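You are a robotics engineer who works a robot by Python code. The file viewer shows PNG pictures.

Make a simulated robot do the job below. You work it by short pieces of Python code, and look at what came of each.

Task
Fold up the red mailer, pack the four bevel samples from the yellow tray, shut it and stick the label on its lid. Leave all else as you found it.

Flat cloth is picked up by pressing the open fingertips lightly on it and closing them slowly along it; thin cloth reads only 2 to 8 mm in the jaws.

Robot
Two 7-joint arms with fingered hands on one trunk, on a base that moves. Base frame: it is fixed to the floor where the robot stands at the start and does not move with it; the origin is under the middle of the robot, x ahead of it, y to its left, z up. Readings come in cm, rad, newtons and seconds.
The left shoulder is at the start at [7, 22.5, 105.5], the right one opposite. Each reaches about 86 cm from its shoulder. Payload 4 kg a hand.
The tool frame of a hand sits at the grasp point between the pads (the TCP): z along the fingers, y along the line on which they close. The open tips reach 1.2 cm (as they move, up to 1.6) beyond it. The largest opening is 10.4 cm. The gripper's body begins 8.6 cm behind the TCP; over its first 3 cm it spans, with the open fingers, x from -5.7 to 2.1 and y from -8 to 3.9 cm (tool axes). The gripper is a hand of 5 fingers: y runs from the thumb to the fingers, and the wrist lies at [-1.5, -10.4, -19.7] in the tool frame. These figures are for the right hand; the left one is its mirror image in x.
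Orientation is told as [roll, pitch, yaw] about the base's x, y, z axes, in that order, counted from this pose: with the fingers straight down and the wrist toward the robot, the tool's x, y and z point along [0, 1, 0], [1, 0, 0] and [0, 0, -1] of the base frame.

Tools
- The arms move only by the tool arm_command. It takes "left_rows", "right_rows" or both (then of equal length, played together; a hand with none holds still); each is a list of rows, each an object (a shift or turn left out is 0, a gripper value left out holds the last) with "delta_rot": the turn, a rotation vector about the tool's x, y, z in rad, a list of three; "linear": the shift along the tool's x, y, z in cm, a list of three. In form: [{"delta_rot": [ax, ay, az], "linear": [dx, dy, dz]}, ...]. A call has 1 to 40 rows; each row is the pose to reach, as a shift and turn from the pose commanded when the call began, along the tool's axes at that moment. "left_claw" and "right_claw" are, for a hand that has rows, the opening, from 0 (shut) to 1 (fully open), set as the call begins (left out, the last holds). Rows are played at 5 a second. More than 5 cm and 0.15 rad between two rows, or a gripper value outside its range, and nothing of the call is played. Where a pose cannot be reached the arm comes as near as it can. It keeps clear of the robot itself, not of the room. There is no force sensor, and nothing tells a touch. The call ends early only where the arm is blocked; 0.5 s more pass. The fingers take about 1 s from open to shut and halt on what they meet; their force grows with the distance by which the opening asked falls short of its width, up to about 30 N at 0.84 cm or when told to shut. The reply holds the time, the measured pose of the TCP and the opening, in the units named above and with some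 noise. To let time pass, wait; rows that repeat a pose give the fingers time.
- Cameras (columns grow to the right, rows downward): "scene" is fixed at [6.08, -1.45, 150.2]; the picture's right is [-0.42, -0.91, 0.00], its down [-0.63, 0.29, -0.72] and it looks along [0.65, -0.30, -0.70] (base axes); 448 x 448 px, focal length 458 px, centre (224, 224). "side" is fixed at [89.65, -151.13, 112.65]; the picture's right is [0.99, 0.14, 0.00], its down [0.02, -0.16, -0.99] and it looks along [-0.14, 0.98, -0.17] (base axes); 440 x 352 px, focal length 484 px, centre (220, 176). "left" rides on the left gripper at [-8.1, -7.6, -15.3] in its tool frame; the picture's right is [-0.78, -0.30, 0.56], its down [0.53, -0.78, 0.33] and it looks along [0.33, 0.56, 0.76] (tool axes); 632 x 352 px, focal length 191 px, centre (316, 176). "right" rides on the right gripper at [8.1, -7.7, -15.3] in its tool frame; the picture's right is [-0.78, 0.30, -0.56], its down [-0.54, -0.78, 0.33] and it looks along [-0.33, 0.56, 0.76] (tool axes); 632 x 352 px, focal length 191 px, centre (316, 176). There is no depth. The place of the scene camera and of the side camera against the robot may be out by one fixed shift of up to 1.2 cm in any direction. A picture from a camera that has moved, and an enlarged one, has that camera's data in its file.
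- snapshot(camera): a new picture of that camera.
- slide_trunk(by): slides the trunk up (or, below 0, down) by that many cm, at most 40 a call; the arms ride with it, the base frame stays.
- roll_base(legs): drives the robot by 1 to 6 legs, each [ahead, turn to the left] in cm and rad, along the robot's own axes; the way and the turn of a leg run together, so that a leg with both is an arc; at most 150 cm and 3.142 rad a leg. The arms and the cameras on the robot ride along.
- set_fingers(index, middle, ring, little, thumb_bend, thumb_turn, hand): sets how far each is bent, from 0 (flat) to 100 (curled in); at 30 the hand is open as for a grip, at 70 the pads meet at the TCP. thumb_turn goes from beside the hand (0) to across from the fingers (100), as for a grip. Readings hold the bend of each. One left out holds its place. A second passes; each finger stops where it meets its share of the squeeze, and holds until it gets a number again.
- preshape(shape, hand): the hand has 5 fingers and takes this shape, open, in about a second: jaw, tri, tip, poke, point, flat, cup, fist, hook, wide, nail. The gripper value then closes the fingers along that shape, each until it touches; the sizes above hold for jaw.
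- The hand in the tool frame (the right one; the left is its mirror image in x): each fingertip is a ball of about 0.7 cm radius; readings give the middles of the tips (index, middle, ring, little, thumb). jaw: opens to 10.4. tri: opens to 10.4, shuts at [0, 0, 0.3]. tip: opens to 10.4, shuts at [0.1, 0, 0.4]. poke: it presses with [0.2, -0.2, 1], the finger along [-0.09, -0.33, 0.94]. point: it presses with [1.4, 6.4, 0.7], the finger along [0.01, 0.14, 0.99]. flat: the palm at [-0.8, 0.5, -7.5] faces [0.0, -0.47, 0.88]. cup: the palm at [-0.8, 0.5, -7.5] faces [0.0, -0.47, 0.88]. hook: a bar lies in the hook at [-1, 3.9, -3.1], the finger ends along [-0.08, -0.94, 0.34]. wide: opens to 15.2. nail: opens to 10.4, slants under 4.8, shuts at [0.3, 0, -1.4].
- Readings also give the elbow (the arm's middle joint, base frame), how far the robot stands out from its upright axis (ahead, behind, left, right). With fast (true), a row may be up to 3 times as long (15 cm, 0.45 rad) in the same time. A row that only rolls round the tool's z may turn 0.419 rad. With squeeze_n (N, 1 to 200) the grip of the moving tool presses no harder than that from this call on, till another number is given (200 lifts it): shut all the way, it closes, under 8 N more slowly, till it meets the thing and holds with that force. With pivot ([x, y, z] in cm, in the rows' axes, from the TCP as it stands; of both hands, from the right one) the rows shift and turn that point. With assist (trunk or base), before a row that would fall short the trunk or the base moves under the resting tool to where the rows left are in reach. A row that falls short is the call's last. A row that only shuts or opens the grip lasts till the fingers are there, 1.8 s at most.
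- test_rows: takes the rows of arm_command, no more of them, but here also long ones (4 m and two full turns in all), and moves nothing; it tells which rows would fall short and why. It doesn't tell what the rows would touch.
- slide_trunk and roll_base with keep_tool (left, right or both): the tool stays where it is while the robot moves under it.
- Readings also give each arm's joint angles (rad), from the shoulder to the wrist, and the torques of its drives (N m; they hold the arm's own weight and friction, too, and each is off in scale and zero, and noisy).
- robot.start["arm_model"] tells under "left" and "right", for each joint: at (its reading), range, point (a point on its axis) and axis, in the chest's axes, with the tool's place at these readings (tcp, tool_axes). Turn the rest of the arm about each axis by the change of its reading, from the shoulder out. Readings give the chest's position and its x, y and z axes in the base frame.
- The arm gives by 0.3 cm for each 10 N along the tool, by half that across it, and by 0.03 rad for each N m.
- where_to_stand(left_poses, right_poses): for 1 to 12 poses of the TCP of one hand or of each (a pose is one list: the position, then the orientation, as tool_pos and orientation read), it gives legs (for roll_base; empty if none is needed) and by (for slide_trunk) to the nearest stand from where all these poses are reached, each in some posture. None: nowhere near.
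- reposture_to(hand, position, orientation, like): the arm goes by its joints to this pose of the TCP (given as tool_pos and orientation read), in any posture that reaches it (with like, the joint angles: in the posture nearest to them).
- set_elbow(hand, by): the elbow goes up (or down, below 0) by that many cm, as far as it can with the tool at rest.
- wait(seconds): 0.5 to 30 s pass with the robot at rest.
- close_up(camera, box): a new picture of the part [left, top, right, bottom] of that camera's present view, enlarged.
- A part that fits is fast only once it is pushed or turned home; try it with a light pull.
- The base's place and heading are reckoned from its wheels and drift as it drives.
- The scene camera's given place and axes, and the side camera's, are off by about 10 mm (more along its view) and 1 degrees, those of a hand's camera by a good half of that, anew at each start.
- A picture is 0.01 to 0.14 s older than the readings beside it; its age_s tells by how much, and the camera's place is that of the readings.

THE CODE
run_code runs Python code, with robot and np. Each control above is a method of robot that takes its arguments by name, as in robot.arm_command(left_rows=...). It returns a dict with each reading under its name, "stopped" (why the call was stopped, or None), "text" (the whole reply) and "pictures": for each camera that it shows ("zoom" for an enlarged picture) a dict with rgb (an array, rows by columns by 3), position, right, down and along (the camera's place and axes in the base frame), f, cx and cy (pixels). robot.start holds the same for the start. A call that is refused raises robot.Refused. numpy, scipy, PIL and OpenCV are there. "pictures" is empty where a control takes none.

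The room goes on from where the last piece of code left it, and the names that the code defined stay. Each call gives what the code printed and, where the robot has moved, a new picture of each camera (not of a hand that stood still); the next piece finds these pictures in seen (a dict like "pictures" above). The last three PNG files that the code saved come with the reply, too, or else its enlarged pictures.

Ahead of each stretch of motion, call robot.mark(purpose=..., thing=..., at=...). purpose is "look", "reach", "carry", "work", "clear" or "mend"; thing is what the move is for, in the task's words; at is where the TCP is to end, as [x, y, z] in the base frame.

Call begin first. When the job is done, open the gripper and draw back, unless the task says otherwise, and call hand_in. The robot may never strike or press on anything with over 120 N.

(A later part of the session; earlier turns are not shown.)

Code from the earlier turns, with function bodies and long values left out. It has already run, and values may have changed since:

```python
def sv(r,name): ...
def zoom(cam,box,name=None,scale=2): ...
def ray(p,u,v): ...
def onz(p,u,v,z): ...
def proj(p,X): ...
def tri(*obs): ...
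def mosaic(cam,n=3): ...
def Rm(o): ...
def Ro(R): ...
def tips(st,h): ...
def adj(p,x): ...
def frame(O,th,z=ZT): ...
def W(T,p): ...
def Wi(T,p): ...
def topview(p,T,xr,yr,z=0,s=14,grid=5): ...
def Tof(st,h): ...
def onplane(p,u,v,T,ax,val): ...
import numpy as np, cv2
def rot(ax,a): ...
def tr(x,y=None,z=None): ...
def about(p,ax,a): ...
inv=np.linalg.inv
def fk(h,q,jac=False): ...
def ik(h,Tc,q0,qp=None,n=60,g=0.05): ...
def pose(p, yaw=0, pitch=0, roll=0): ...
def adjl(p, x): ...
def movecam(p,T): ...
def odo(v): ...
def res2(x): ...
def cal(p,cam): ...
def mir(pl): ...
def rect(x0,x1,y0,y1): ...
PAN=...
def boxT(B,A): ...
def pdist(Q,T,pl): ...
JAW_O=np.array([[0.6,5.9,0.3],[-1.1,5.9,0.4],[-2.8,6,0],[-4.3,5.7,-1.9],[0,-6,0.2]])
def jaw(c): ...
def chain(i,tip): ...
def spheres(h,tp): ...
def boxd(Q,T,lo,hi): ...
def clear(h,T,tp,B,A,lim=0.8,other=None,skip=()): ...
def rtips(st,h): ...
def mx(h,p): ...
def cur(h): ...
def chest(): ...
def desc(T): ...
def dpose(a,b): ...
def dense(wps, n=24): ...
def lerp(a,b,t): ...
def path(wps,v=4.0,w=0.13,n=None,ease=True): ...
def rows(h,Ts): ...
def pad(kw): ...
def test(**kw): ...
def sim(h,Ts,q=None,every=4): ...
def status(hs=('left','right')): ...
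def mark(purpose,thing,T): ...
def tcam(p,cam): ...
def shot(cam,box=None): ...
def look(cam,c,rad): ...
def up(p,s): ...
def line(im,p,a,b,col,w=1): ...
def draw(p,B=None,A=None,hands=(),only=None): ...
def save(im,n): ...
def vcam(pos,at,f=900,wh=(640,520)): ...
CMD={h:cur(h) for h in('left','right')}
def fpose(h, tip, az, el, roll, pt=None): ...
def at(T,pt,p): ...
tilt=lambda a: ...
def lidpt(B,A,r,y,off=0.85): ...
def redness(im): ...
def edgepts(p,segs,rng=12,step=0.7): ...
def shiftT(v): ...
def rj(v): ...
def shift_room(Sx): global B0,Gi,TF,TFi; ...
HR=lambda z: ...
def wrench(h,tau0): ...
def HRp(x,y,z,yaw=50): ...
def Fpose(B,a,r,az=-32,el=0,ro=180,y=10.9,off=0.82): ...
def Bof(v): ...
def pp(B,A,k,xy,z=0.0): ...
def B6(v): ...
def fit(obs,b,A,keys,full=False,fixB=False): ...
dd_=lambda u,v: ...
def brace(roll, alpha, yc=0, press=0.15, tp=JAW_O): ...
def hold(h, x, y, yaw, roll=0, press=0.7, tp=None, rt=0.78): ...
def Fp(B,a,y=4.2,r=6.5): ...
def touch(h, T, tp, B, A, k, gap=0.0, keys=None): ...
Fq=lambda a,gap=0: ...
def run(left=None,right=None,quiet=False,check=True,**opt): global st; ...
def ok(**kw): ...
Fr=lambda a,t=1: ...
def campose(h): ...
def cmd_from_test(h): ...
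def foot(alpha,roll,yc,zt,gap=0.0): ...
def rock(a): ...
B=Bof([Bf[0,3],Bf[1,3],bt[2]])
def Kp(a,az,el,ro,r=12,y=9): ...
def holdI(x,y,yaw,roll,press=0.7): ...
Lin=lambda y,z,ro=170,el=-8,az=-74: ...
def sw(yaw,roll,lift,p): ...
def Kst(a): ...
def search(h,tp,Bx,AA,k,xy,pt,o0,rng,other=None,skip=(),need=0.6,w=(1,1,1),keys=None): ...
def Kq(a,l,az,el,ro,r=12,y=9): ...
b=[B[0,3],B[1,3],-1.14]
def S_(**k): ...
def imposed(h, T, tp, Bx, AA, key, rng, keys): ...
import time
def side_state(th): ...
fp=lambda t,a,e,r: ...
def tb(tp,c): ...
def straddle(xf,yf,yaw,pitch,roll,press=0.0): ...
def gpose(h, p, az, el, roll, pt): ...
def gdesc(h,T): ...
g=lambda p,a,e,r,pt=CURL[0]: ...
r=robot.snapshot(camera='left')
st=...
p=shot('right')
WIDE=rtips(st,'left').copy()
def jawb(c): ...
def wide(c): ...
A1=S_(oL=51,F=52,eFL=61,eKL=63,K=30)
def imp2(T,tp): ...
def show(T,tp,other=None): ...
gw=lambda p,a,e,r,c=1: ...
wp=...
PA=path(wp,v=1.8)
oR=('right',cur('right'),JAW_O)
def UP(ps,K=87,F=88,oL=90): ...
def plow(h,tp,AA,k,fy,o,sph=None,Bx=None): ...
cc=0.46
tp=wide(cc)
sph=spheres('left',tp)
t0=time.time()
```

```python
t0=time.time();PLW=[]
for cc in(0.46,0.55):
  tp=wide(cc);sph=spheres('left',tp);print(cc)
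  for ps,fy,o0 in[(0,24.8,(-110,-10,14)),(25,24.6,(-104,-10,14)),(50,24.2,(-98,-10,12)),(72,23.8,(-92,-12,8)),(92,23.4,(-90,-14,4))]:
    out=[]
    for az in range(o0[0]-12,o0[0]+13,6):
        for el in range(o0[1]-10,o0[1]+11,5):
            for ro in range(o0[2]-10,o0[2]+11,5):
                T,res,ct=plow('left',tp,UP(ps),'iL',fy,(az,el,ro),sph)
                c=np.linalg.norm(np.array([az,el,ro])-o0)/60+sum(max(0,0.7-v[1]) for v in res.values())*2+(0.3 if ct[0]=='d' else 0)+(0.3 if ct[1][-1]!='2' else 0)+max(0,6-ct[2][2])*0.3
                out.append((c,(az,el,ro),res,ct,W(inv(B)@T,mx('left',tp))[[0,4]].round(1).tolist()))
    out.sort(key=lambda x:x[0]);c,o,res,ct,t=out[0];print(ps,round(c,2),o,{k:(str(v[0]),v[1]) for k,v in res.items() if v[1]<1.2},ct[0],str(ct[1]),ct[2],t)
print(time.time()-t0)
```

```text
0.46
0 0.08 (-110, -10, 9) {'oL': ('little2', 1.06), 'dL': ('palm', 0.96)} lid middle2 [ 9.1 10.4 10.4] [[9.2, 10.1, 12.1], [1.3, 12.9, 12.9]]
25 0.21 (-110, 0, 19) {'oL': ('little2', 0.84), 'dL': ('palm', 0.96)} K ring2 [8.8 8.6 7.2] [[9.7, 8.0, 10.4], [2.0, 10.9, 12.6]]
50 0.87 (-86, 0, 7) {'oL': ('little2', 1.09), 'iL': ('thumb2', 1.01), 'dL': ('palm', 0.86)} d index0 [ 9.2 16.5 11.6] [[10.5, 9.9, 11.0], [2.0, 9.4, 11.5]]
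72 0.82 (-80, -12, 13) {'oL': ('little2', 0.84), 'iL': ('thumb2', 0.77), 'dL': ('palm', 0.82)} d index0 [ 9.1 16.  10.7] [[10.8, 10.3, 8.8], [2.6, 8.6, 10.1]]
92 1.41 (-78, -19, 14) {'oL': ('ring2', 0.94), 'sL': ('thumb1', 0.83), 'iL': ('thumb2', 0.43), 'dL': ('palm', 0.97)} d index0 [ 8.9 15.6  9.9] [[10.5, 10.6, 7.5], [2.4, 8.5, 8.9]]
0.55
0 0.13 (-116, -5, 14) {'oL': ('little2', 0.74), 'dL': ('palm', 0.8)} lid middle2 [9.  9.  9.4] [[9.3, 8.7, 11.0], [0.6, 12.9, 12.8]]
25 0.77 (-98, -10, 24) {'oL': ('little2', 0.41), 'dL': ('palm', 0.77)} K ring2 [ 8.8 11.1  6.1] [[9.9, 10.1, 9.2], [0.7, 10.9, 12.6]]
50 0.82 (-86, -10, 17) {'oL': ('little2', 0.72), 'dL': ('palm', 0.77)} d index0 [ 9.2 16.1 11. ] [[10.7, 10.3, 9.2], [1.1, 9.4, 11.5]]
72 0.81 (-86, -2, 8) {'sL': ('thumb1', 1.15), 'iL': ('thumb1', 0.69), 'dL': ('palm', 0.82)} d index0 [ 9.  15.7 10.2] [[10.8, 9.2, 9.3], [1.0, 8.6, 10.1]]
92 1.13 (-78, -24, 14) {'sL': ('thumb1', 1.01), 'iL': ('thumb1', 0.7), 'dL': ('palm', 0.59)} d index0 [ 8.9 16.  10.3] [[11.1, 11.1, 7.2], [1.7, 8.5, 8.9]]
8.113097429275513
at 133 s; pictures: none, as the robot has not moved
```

```python
C,Rr,N=spheres('right',wide(0.46))
for n in('palm','thenar','thumb0','thumb1','index0','index1'):
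    m=np.array([x==n for x in N]);print(n,C[m].min(0).round(1),C[m].max(0).round(1),Rr[m].min().round(2),Rr[m].max().round(2))
def plow(h,tp,AA,k,fy,o,sph=None,Bx=None):
    Bx=B if Bx is None else Bx
    C,Rr,N=sph or spheres(h,tp);N=np.array([str(n) for n in N]);Ts=boxT(np.eye(4),AA)
    T=inv(B)@gpose(h,W(Ts[k],[1.5,fy,-0.88]),*o,tp[4])
    fin=np.array([n[:-1] in('index','middle','ring','little') for n in N]);sd='L' if h=='left' else 'R'
    T=tr([2.5,0,0])@T
    for it in range(7):
        P=W(T,C[fin]);d=min((pdist(P,Ts[kk],PAN[kk][3])-Rr[fin]).min() for kk in('K','lid'));T=tr([-d,0,0])@T
    P=W(T,C);res={}
    tipm=np.linalg.norm(C-mx(h,tp[4]),axis=1)<1.6
    for kk in('o'+sd,'s'+sd,'i'+sd,'K','lid','d'+sd):
        d=pdist(P,Ts[kk],PAN[kk][3])-Rr;m=~(fin if kk in('K','lid','d'+sd) else tipm);i=np.where(m)[0][d[m].argmin()];res[kk]=(N[i],round(float(d[i]),2))
    d=pdist(P[fin],Ts['d'+sd],PAN['d'+sd][3])-Rr[fin];res['df']=(N[fin][d.argmin()],round(float(d.min())+0.8,2))
    dd=np.array([pdist(P[fin],Ts[kk],PAN[kk][3])-Rr[fin] for kk in('K','lid')]);a,i=np.unravel_index(dd.argmin(),dd.shape)
    res['z']=('table',round(float((P[:,2]-Rr).min()),2))
    return Bx@T,res,(('K','lid')[a],N[fin][i],P[fin][i].round(1))
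t0=time.time()
for cc in(0.46,):
  tp=wide(cc);sph=spheres('left',tp);print(cc)
  for ps,fy,o0 in[(0,24.6,(-110,-8,10)),(25,24.2,(-104,-8,12)),(50,23.6,(-98,-8,10)),(72,23.0,(-92,-8,8)),(92,22.6,(-90,-10,4))]:
    out=[]
    for az in range(o0[0]-12,o0[0]+13,6):
        for el in range(o0[1]-10,o0[1]+11,5):
            for ro in range(o0[2]-10,o0[2]+11,5):
                T,res,ct=plow('left',tp,UP(ps),'iL',fy,(az,el,ro),sph)
                c=np.linalg.norm(np.array([az,el,ro])-o0)/60+sum(max(0,0.7-v[1]) for v in res.values())*2+(0.3 if ct[1][-1]!='2' else 0)+max(0,6-ct[2][2])*0.3+max(0,ct[2][1]-10.5)
                out.append((c,(az,el,ro),res,ct,W(inv(B)@T,mx('left',tp))[[0,4]].round(1).tolist()))
    out.sort(key=lambda x:x[0])
    for c,o,res,ct,t in out[:2]:print(ps,round(c,2),o,{k:(str(v[0]),v[1]) for k,v in res.items() if v[1]<1.2},ct[0],str(ct[1]),ct[2],t)
print(time.time()-t0)
```

```text
palm [ -4.8  -3.8 -11.3] [ 1.2  2.8 -8.2] 1.3 1.7
thenar [ -0.3  -4.3 -10.6] [ -0.3  -4.3 -10.6] 1.9 1.9
thumb0 [ 0.4 -3.5 -9.6] [ 0.8 -2.8 -4.8] 1.05 1.5
thumb1 [ 0.2 -4.  -4.8] [ 0.4 -3.5 -1.5] 0.9 1.05
index0 [ 0.9  3.1 -8. ] [ 1.2  3.7 -3.4] 0.85 0.9
index1 [ 0.7  3.7 -3.4] [ 0.9  4.  -0.9] 0.78 0.85
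0.46
0 0.0 (-110, -8, 10) {'oL': ('little2', 0.91), 'dL': ('palm', 1.09), 'df': ('ring2', 0.95)} lid middle2 [ 9.  10.3 10.1] [[9.3, 10.1, 11.8], [1.3, 12.9, 12.7]]
0 0.08 (-110, -13, 10) {'oL': ('ring2', 0.91), 'sL': ('ring2', 1.12), 'iL': ('ring2', 1.11), 'dL': ('palm', 0.86), 'df': ('middle2', 0.93)} lid middle2 [ 9.  10.5 10.1] [[9.2, 10.1, 11.8], [1.2, 12.9, 12.7]]
25 0.15 (-110, -3, 17) {'oL': ('little2', 0.7), 'dL': ('palm', 0.8)} K ring2 [8.8 9.  7.1] [[9.5, 8.2, 10.3], [1.7, 11.1, 12.2]]
25 0.19 (-110, 2, 12) {'oL': ('little1', 1.06), 'iL': ('thumb2', 1.19), 'dL': ('palm', 0.85)} lid ring2 [8.9 8.5 7.7] [[9.4, 8.0, 11.1], [1.5, 11.1, 12.2]]
50 0.27 (-110, 2, 15) {'oL': ('little1', 1.04), 'iL': ('thumb2', 0.81), 'dL': ('palm', 0.73)} K ring2 [8.8 7.3 6.2] [[9.4, 6.8, 9.5], [1.6, 9.8, 11.1]]
50 0.46 (-110, 2, 20) {'oL': ('little1', 0.86), 'iL': ('thumb2', 0.8), 'dL': ('thumb0', 1.09)} K ring2 [8.8 7.4 5.5] [[9.7, 6.8, 8.7], [2.0, 9.8, 11.1]]
72 1.32 (-104, 2, 8) {'oL': ('little1', 0.77), 'sL': ('thumb1', 0.73), 'iL': ('thumb2', 0.4), 'dL': ('palm', 0.47)} K middle2 [8.9 7.1 7.6] [[9.1, 7.2, 9.3], [0.9, 9.4, 9.9]]
72 1.45 (-104, 2, 13) {'oL': ('little1', 0.56), 'sL': ('thumb1', 0.69), 'iL': ('thumb2', 0.38), 'dL': ('palm', 0.92)} K ring2 [8.7 7.6 5.2] [[9.3, 7.2, 8.6], [1.2, 9.4, 9.9]]
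92 3.09 (-78, -20, -6) {'oL': ('ring2', 0.9), 'sL': ('thumb1', 0.76), 'iL': ('thumb2', 0.54), 'df': ('index1', -0.08)} lid index2 [ 9.  11.4 10.7] [[9.4, 10.4, 10.3], [1.1, 9.3, 8.9]]
92 3.35 (-84, -20, 4) {'oL': ('ring2', 0.47), 'sL': ('thumb1', 0.71), 'iL': ('thumb2', 0.5), 'dL': ('palm', 0.77), 'df': ('index0', -0.15)} lid index2 [ 9.  11.1  9.4] [[9.3, 10.1, 8.9], [0.8, 9.3, 8.9]]
3.6288936138153076
at 133 s; pictures: none, as the robot has not moved
```

```python
from scipy.optimize import minimize
cc=0.46;tp=wide(cc);sph=spheres('left',tp)
need={'oL':0.45,'sL':0.2,'iL':0.15,'K':0.6,'lid':0.6,'dL':0.6,'df':0.5,'z':0.7}
def pcost(v,ps,fy0,o0):
    T,res,ct=plow('left',tp,UP(ps),'iL',v[3],v[:3],sph)
    return (np.linalg.norm(v[:3]-o0)/40)**2+sum(max(0,need[k]-x[1]) for k,x in res.items())*3+max(0,5.5-ct[2][2])*0.3+max(0,ct[2][1]-10.6)+0.3*(v[3]-fy0)**2
t0=time.time();PLW=[];o0=np.array([-108.,-6,12])
for ps,fy in[(0,24.6),(25,24.2),(50,23.7),(72,23.2),(90,22.9)]:
    best=min((minimize(pcost,list(s)+[fy],args=(ps,fy,o0),method='Nelder-Mead',options=dict(maxfev=130,initial_simplex=np.array(list(s)+[fy])+np.vstack([np.zeros(4),np.diag([6,5,6,-0.4])]))) for s in(o0,o0+[8,-8,6])),key=lambda r:r.fun)
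    v=best.x;T,res,ct=plow('left',tp,UP(ps),'iL',v[3],v[:3],sph);PLW.append(T);o0=v[:3]
    print(ps,round(best.fun,2),v.round(1),{k:(str(x[0]),x[1]) for k,x in res.items() if x[1]<1.0},ct[0],str(ct[1]),ct[2],W(inv(B)@T,mx('left',tp))[[0,4]].round(1).tolist())
print(time.time()-t0)
```

```text
0 0.0 [-108.    -6.    12.    24.6] {'oL': ('ring2', 0.7), 'df': ('ring2', 0.85)} lid middle2 [ 9.  10.6  9.8] [[9.3, 10.3, 11.5], [1.3, 12.9, 12.6]]
25 0.01 [-106.9   -3.4   13.9   24.2] {'oL': ('little2', 0.57), 'dL': ('palm', 0.6)} K ring2 [8.9 9.3 7.5] [[9.4, 8.6, 10.7], [1.4, 11.1, 12.2]]
50 0.01 [-106.8   -0.7   16.5   23.6] {'oL': ('little1', 0.7), 'iL': ('thumb2', 0.89), 'dL': ('palm', 0.6)} K ring2 [8.8 7.9 6. ] [[9.5, 7.3, 9.3], [1.6, 9.8, 11.1]]
72 0.02 [-106.6    1.7   12.    23.2] {'oL': ('little0', 0.78), 'sL': ('thumb1', 0.77), 'iL': ('thumb2', 0.38), 'dL': ('palm', 0.6)} K ring2 [8.8 7.1 5.5] [[9.3, 6.7, 8.8], [1.2, 9.2, 9.9]]
90 0.17 [-102.8   -5.9   10.8   22.3] {'oL': ('little1', 0.55), 'sL': ('thumb1', 0.2), 'iL': ('thumb2', 0.15), 'dL': ('palm', 0.6)} K middle2 [8.8 7.9 6.3] [[9.1, 7.8, 8.0], [0.8, 9.6, 9.0]]
7.464453220367432
at 133 s; pictures: none, as the robot has not moved
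```

```python
mark('work','back wall and left side wall of the red mailer',PA[-1])
run(left=PA,left_claw=1.0)
WIDE=rtips(st,'left').copy();print(WIDE.round(2))
AA=S_(K=50,oL=74,eKL=76,eFL=76)
p=look('scene',[6,10,6],18);save(draw(p,B,AA,only=['K','base','F','oL','iL','dL','lid']),'c.png')
p=shot('right');save(draw(p,B,AA),'a.png')
```

```text
t 135.3
left ([13.98, 14.92, 9.74], [-6.8, -8.5, -78.0]) err [0.04 0.12 0.27] [-0.4 -1.3  0.3] open 15.16 [14.0, 16.0, 13.0, 0.0, 0.0, 100.0] 
   q [0.328, 0.724, -0.393, 1.627, 1.904, -0.824, 0.384] tau [10.06, 5.99, 5.15, 5.44, 0.9, 0.24, -0.21] elb [-23.  44.  12.] 
   tips [[22.37, 15.13, 9.4], [22.12, 15.45, 7.73], [22.07, 16.14, 6.08], [21.65, 18.68, 4.86], [5.92, 17.36, 11.29]]
[[ 0.62  8.27 -1.36]
 [-1.09  8.23 -1.29]
 [-2.85  8.35 -1.61]
 [-4.64  7.82 -3.76]
 [-0.   -8.43 -1.51]]
at 136 s; pictures: scene, left, side, c.png, a.png
```

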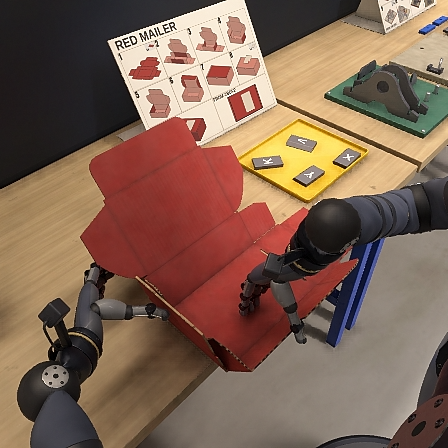

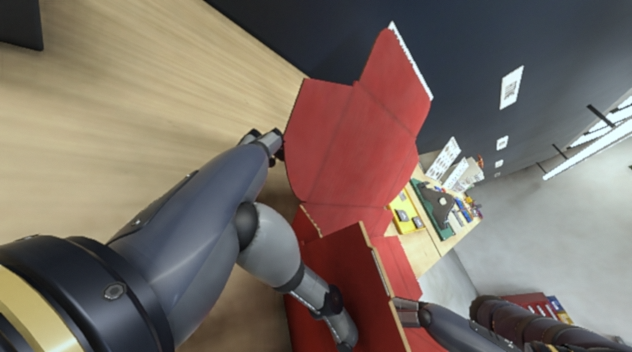

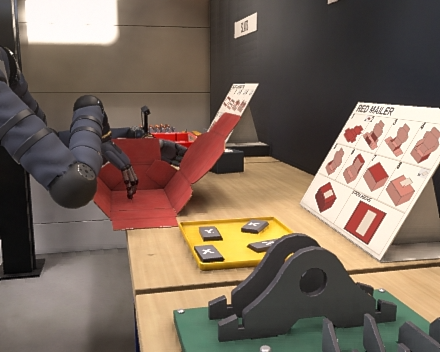

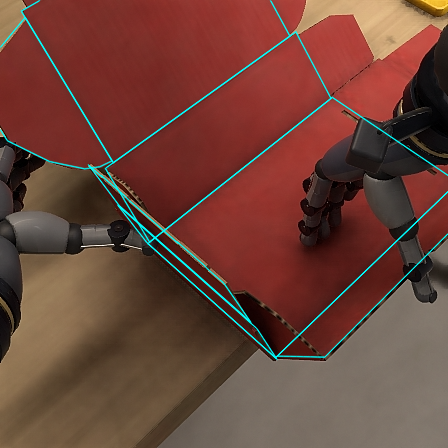

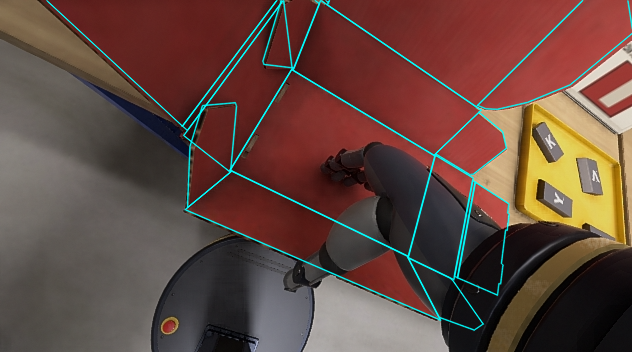

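```python
mark('work','front wall of the red mailer',CMD['right'])
st=robot.set_fingers(thumb_bend=76,hand='right');status(('right',));RT=rtips(st,'right').copy();print(RT.round(2))
AA=S_(K=50,oL=75,eKL=76,eFL=88,F=87)
p=look('scene',[2,6,5],16);save(draw(p,B,AA,only=['K','base','F','oL','iL','eFR']),'c.png')
p=shot('right');save(draw(p,B,AA),'a.png')
p=look('side',[2,0,5],16);save(draw(p,B,AA,only=['K','base','F','eFR','eFL']),'b.png')
```

```text
right ([-3.78, 3.57, 3.54], [-1.2, -17.6, 11.9]) err [-0.12  0.02  0.69] [-0.2 -2.4  0. ] open 2.89 [31.0, 22.0, 30.0, 30.0, 82.0, 99.0] 
   q [0.688, 0.278, -1.138, 2.168, 0.504, -1.868, 1.508] tau [8.84, 2.91, 2.51, 0.08, -0.06, -0.38, 0.18] elb [-11. -29.  11.] 
   tips [[1.85, 4.12, 1.61], [3.09, 2.36, 1.14], [1.69, 0.8, 1.17], [1.83, -1.17, 2.78], [-2.09, 4.12, 3.86]]
[[ 0.62  5.93  0.27]
 [-1.09  7.29 -0.02]
 [-2.72  5.98  0.03]
 [-4.32  5.66 -1.93]
 [ 0.74  1.5  -0.68]]
at 137 s; pictures: scene, right, side, c.png, a.png, b.png
```

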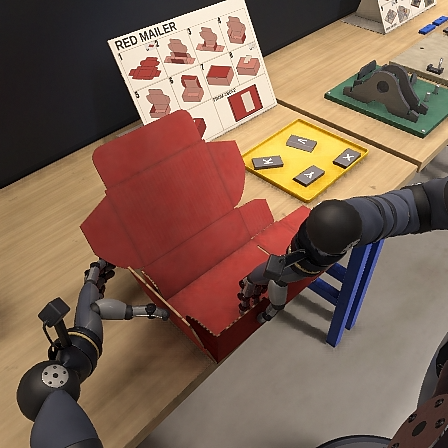

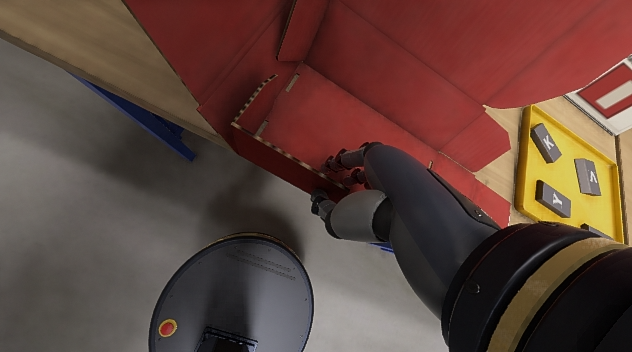

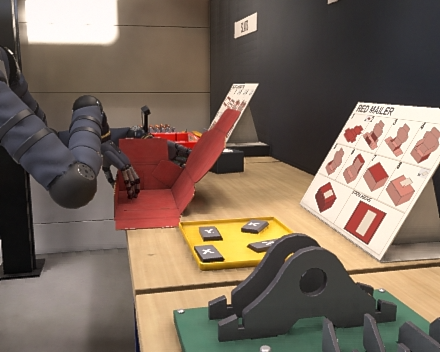

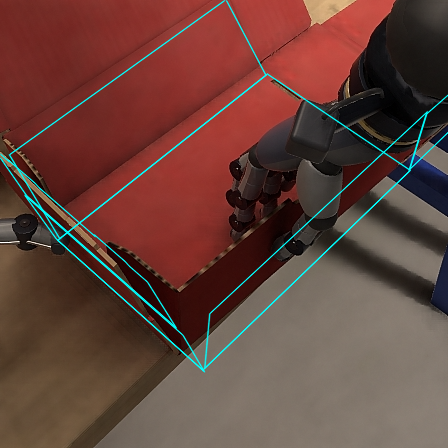

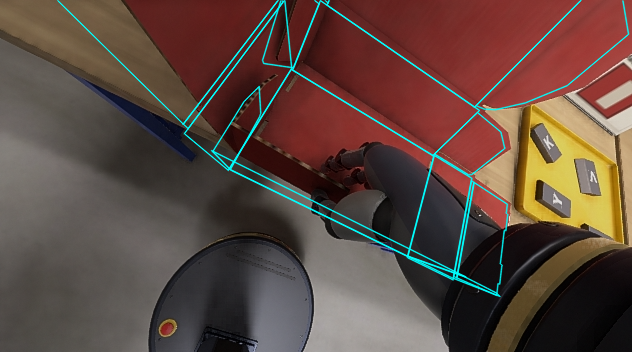

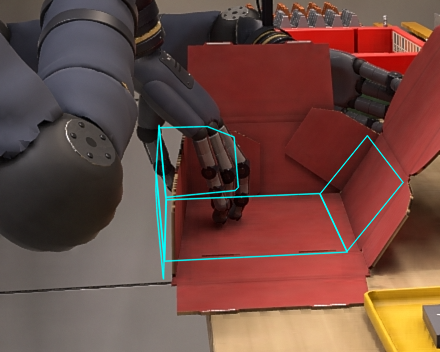

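```python
p1=up(look('scene',[5,2,5],22),2);save(p1['rgb'],'a.png')
p2=up(look('side',[6,-8,5],18),2);save(p2['rgb'],'b.png')
p3=up(shot('right'),2);save(p3['rgb'],'c.png')
```

```text
at 137 s; pictures: a.png, b.png, c.png
```

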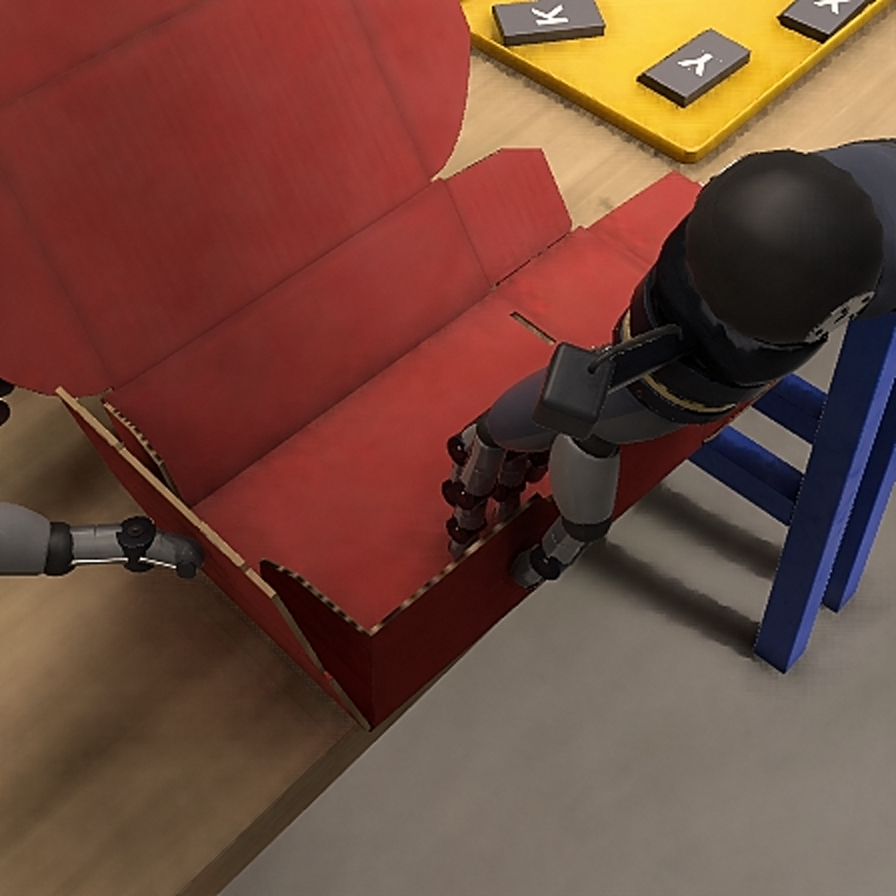

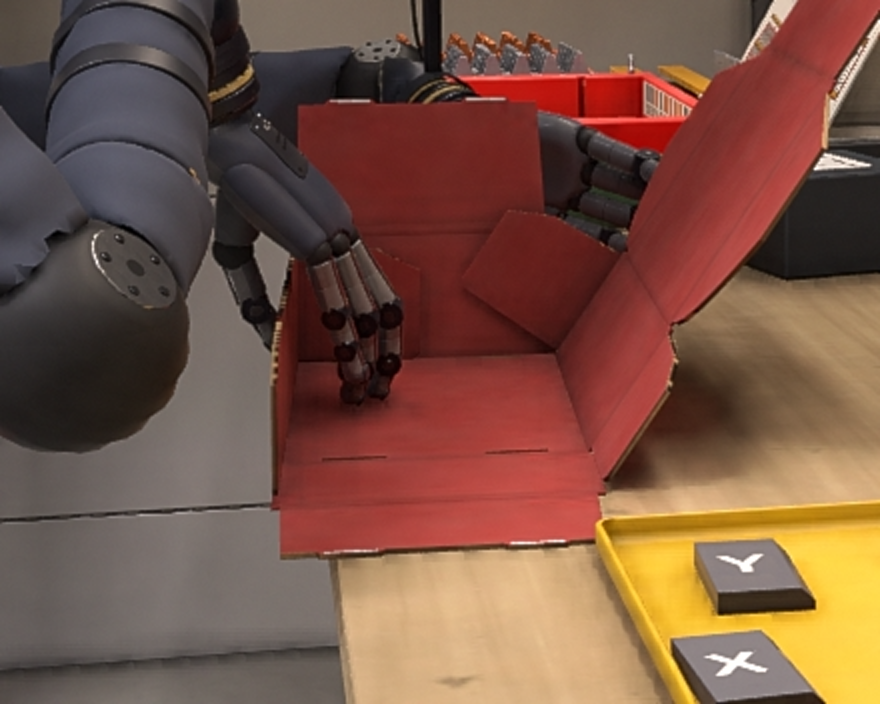

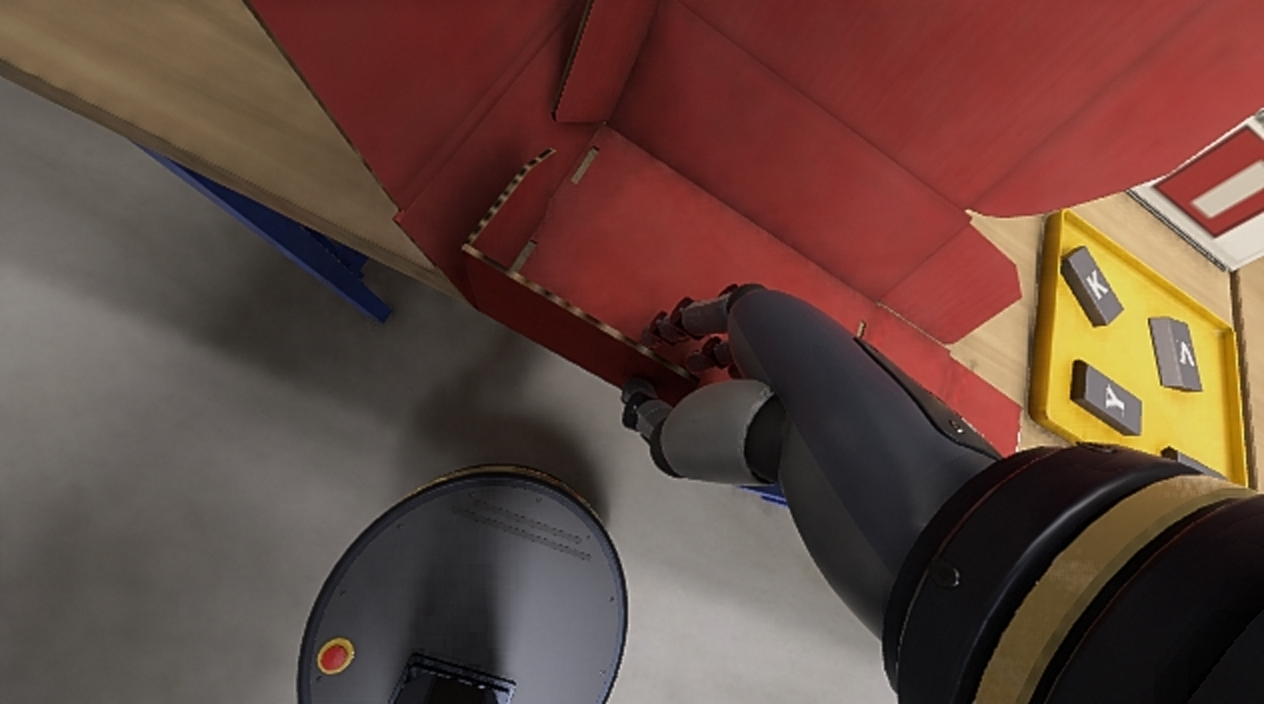

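```python
obs=[(p1,'F',(-15.25,11.85),(373,631)),(p1,'base',(7.8,-12.05),(496,287)),(p1,'iR',(7.08,-27.62),(676,171)),(p1,'eKR',(13.4,-19.03),(541,149)),(p1,'iL',(7.08,27.62),(58,389)),(p1,'iL',(-7.08,27.62),(274,594)),
(p2,'iR',(-7.08,-27.62),(280,556)),(p2,'iL',(-7.08,27.62),(298,104)),(p2,'iL',(7.08,27.62),(536,102)),(p2,'base',(7.65,11.85),(557,351)),(p2,'eKL',(7.95,18.9),(463,282)),(p2,'eKL',(13.4,19.03),(508,211)),
(p3,'F',(-15.25,11.85),(466,247)),(p3,'base',(7.8,-12.05),(878,303)),(p3,'base',(7.65,11.95),(605,123)),(p3,'oL',(-7.8,19.7),(394,216)),(p3,'eFL',(-13.4,19.03),(555,150))]
bb,AA=fit(obs,b,S_(K=52,oL=75,eKL=76,eFL=88,F=91),['F','K','oL','eKL','eFL'])
b=list(bb[:3]);B=Bof(b)
print(W(inv(B)@cur('right'),RT).round(2));print(W(inv(B)@cur('left'),mx('left',WIDE)).round(2))
save(draw(p1,B,AA),'a.png')
```

```text
b [ 6.16  0.89 -3.38  0.    0.    0.  ] {'F': 91.4, 'K': 54.7, 'lid': -1.0, 'eKL': 77.3, 'eFL': 90.8, 'oL': 73.2} res mm [0.1, 0.2, -0.0, 0.8, 0.4, -0.5, 0.7, -1.4, 0.2, 0.4, 0.0, 0.5, 0.4, 0.8, 1.2, 0.6, 0.3, -0.4, -1.1, 2.9, -0.7, 1.7, 1.9, -0.9, -1.4, -1.4, -0.8, -0.3, -0.4, 0.2, 1.2, 0.9, 0.2, -0.3]
[[-4.49  2.97  1.61]
 [-3.15  1.28  1.14]
 [-4.45 -0.35  1.17]
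 [-4.2  -2.31  2.78]
 [-8.42  2.74  3.86]]
[[15.34 15.11  9.36]
 [15.07 15.41  7.7 ]
 [14.99 16.09  6.04]
 [14.43 18.61  4.83]
 [-1.22 16.45 11.24]]
at 137 s; pictures: a.png
```

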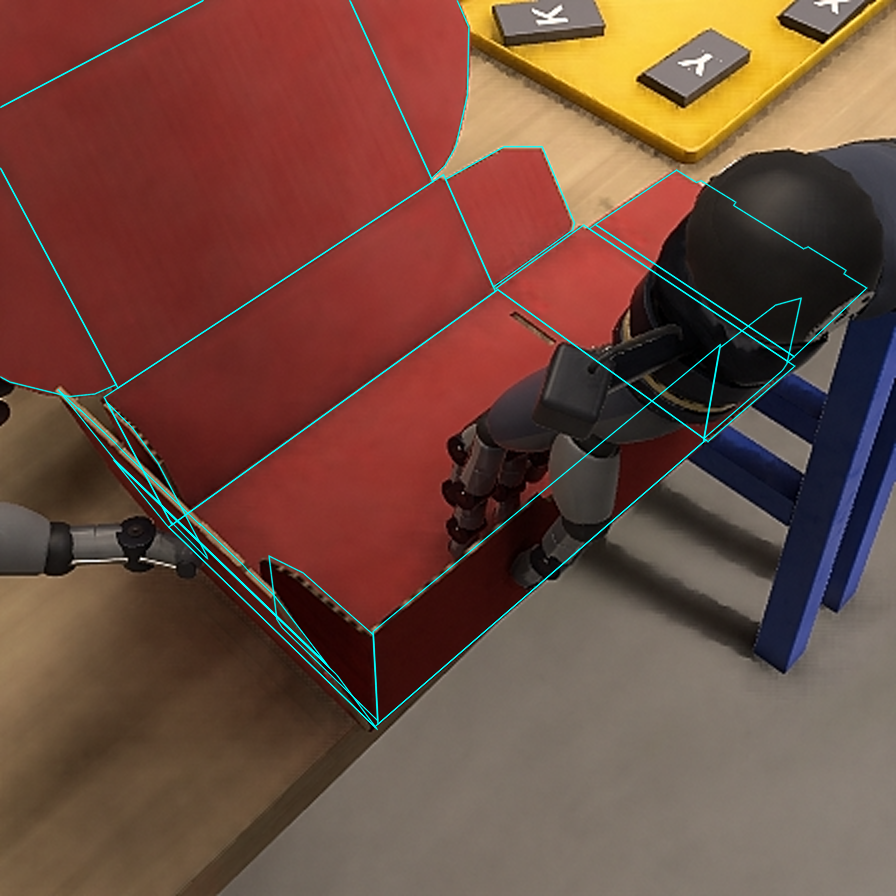

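```python
A0=dict(AA);cc=0.46;tp=wide(cc);sph=spheres('left',tp)
EL=inv(cur('left'))@CMD['left'];print(EL.round(3))
ST=[(0,24.6,(-108,-6,12)),(25,24.2,(-107,-3.5,14)),(50,23.6,(-106.5,-1,16)),(72,23.2,(-106,0,12.5)),(90,22.6,(-103,-7,11))]
PLW=[]
for ps,fy,o in ST:
    T,res,ct=plow('left',tp,UP(ps,K=86.5,F=91),'iL',fy,o,sph);PLW.append(T);print(ps,{k:(str(x[0]),x[1]) for k,x in res.items() if x[1]<1.0},ct[0],str(ct[1]),ct[2],W(inv(B)@T,mx('left',tp))[[0,4]].round(1).tolist())
oR=('right',cur('right'),RT)
Tpre=B@tr([0.2,0.9,0])@inv(B)@PLW[0]
PB=path([cur('left'),Tpre],n=7)
for T in PB:
    C,Rr,N=sph;P=W(T,C);t=W(inv(B)@T,mx('left',tp))
    print(t[0].round(1),t[4].round(1),[(K_,clear('left',T,tp,B,UP(0,K=K_,oL=80),0.3,other=oR,skip=('iL','oL','sL'))) for K_ in(75,85)])
print(ok(left=[T@EL for T in PB+path([PB[-1]]+PLW,v=1.0)]))
```

```text
[[ 1.     0.023  0.005  0.201]
 [-0.023  1.    -0.005  0.028]
 [-0.005  0.005  1.     0.149]
 [ 0.     0.     0.     1.   ]]
0 {'oL': ('ring2', 0.76), 'df': ('ring2', 0.87)} lid middle2 [ 9.1 10.6  9.8] [[9.4, 10.3, 11.5], [1.4, 12.9, 12.6]]
25 {'oL': ('little2', 0.64), 'dL': ('palm', 0.53)} K ring2 [8.9 9.3 7.5] [[9.5, 8.6, 10.8], [1.4, 11.1, 12.2]]
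50 {'oL': ('little1', 0.76), 'iL': ('thumb2', 0.9), 'dL': ('palm', 0.54)} K ring2 [8.8 8.  6.1] [[9.5, 7.4, 9.3], [1.6, 9.8, 11.1]]
72 {'oL': ('little1', 0.81), 'sL': ('thumb1', 0.84), 'iL': ('thumb2', 0.42), 'dL': ('palm', 0.45)} K ring2 [8.8 7.3 5.4] [[9.3, 6.8, 8.7], [1.2, 9.2, 9.9]]
90 {'oL': ('little1', 0.61), 'sL': ('thumb1', 0.3), 'iL': ('thumb2', 0.18), 'dL': ('palm', 0.22)} K middle2 [8.9 7.6 6.3] [[9.1, 7.4, 8.0], [0.9, 9.3, 9.0]]
[11.  13.1  9.7] [ 2.6 14.  10.4] [(75, {'dL': ('index1', -0.4)}), (85, {})]
[10.8 12.8 10. ] [ 2.4 14.  10.8] [(75, {'dL': ('index1', -0.63)}), (85, {})]
[10.5 12.4 10.3] [ 2.2 14.  11.2] [(75, {'dL': ('index1', -0.86)}), (85, {})]
[10.3 12.1 10.6] [ 2.  13.9 11.6] [(75, {'dL': ('index0', -0.85)}), (85, {})]
[10.  11.7 11. ] [ 1.8 13.9 12.1] [(75, {'K': ('ring2', -0.02), 'lid': ('index2', 0.14), 'eKL': ('ring2', 0.12), 'dL': ('middle2', -0.8)}), (85, {})]
[ 9.7 11.4 11.3] [ 1.7 13.9 12.4] [(75, {'K': ('ring2', -0.09), 'lid': ('middle2', 0.18), 'eKL': ('ring2', 0.07), 'dL': ('middle2', -0.79)}), (85, {'dL': ('middle2', 0.11)})]
[ 9.6 11.2 11.5] [ 1.6 13.8 12.6] [(75, {'K': ('ring2', 0.03), 'lid': ('middle2', 0.15), 'eKL': ('ring2', 0.13), 'dL': ('middle2', -0.76)}), (85, {'K': ('ring2', 0.25), 'lid': ('middle2', 0.07), 'dL': ('middle2', -0.06)})]
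ok
at 137 s; pictures: scene, side
```

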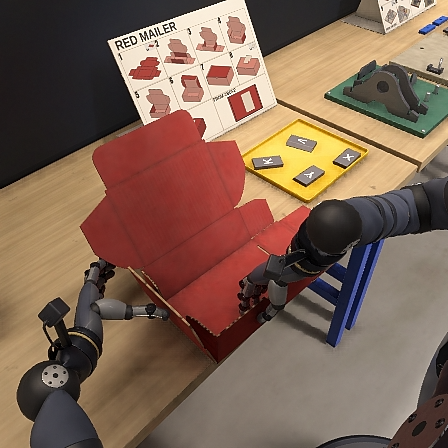

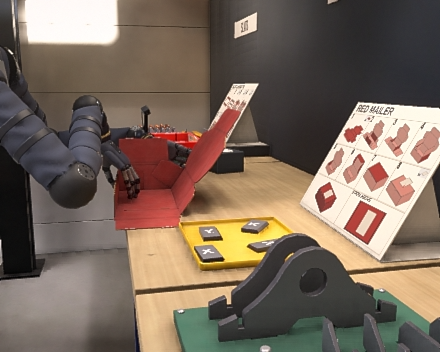

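```python
mark('work','back wall and left side wall of the red mailer',PB[-1])
run(left=[T@EL for T in PB],left_claw=cc)
LT=rtips(st,'left').copy();print(LT.round(2),wide(cc).round(2));print(W(inv(B)@cur('left'),mx('left',LT)).round(2))
AA=UP(0,K=85,F=91,oL=85)
p1=up(look('scene',[5,6,7],18),2);save(draw(p1,B,AA,only=['K','base','F','oL','iL','dL','lid']),'a.png')
p2=up(look('side',[6,0,8],18),2);save(draw(p2,B,AA,only=['K','base','F','oL','iL','dL','lid','eKR','iR']),'b.png')
```

```text
t 138.7
left ([12.53, 13.84, 11.8], [-20.1, -11.9, -83.7]) err [-0.14  0.18  0.18] [-0.5 -1.3  0.2] open 11.32 [14.0, 23.0, 43.0, 43.0, 36.0, 98.0] 
   q [0.449, 0.674, -0.422, 1.501, 2.033, -1.082, 0.356] tau [12.49, 4.98, 4.44, 5.62, 1.36, -0.09, -0.21] elb [-20.  42.  12.] 
   tips [[20.81, 12.28, 10.87], [18.98, 11.92, 9.2], [16.05, 12.84, 8.27], [16.39, 14.31, 6.82], [7.75, 15.23, 12.81]]
[[ 0.65  8.32 -1.45]
 [-1.19  7.1  -0.28]
 [-2.71  4.3   0.03]
 [-4.32  4.41 -1.3 ]
 [-0.   -5.07  0.34]] [[ 0.6   4.2   0.76]
 [-1.1   4.2   0.83]
 [-2.77  4.3   0.43]
 [-4.27  4.16 -1.24]
 [ 0.   -4.3   0.66]]
[[13.95 12.23 10.87]
 [12.15 11.76  9.2 ]
 [ 9.18 12.51  8.27]
 [ 9.42 14.    6.82]
 [ 0.75 14.4  12.81]]
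at 139 s; pictures: scene, left, side, a.png, b.png
```

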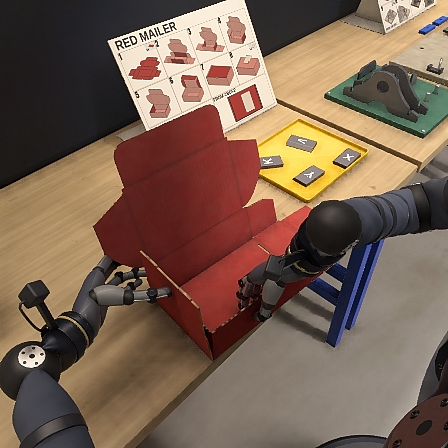

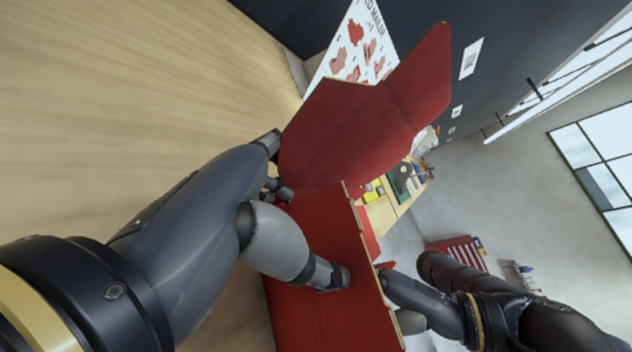

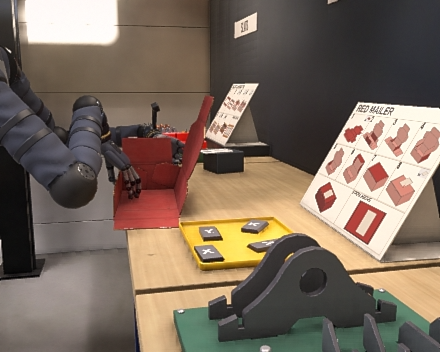

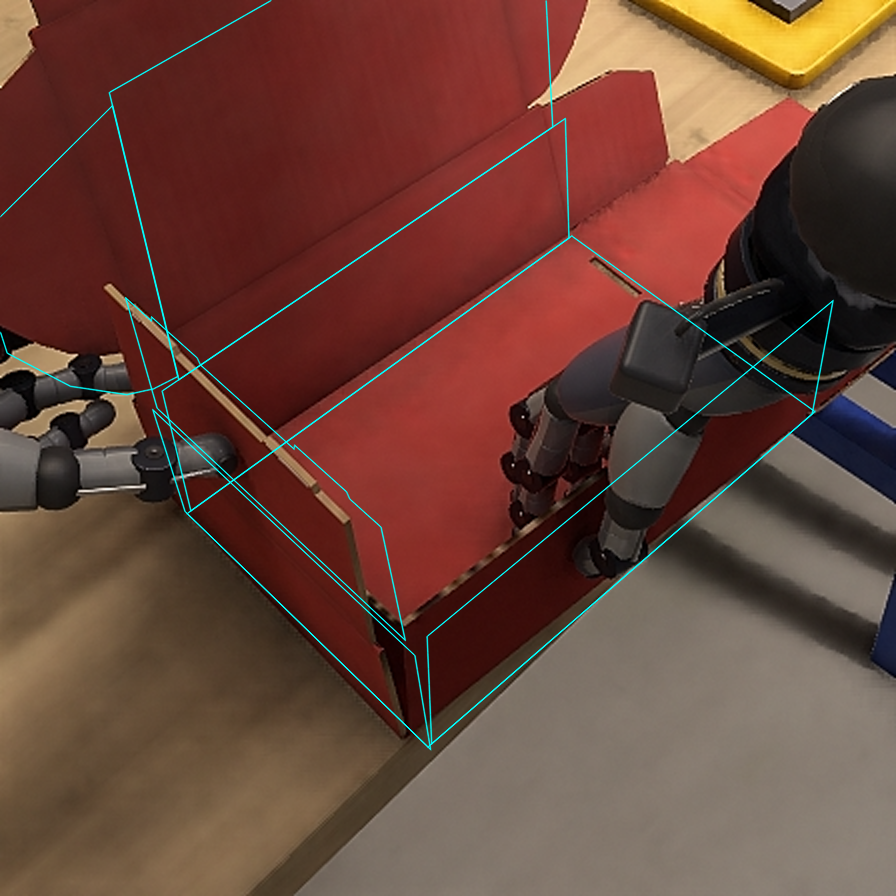

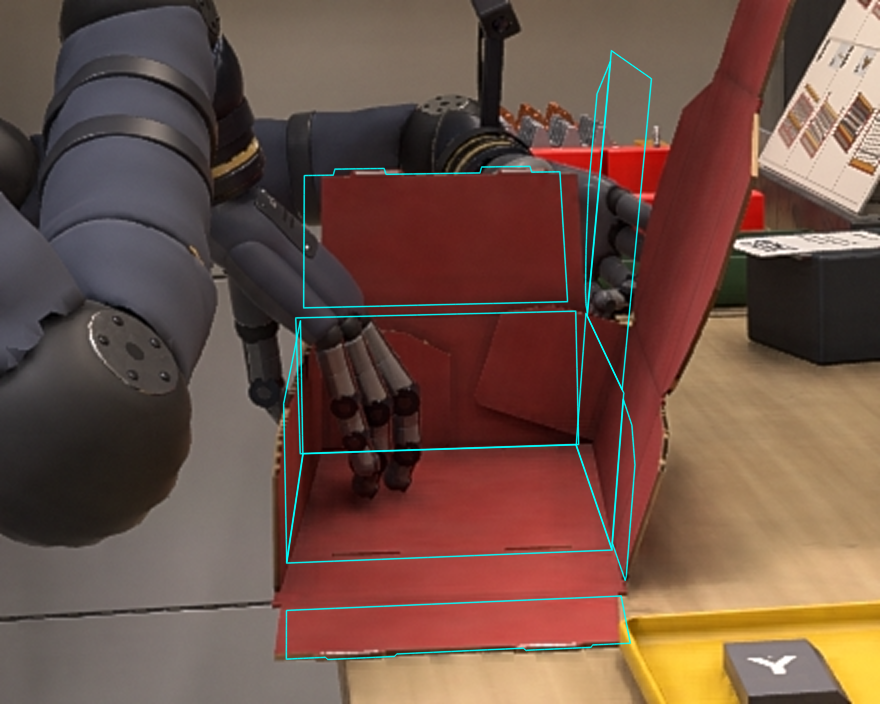

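```python
p1=up(look('scene',[5,3,6],22),2);save(p1['rgb'],'a.png')
p4=up(look('scene',[9,14,9],8),2);save(p4['rgb'],'b.png')
p3=up(shot('right'),2);save(p3['rgb'],'c.png')
```

```text
at 139 s; pictures: a.png, b.png, c.png
```

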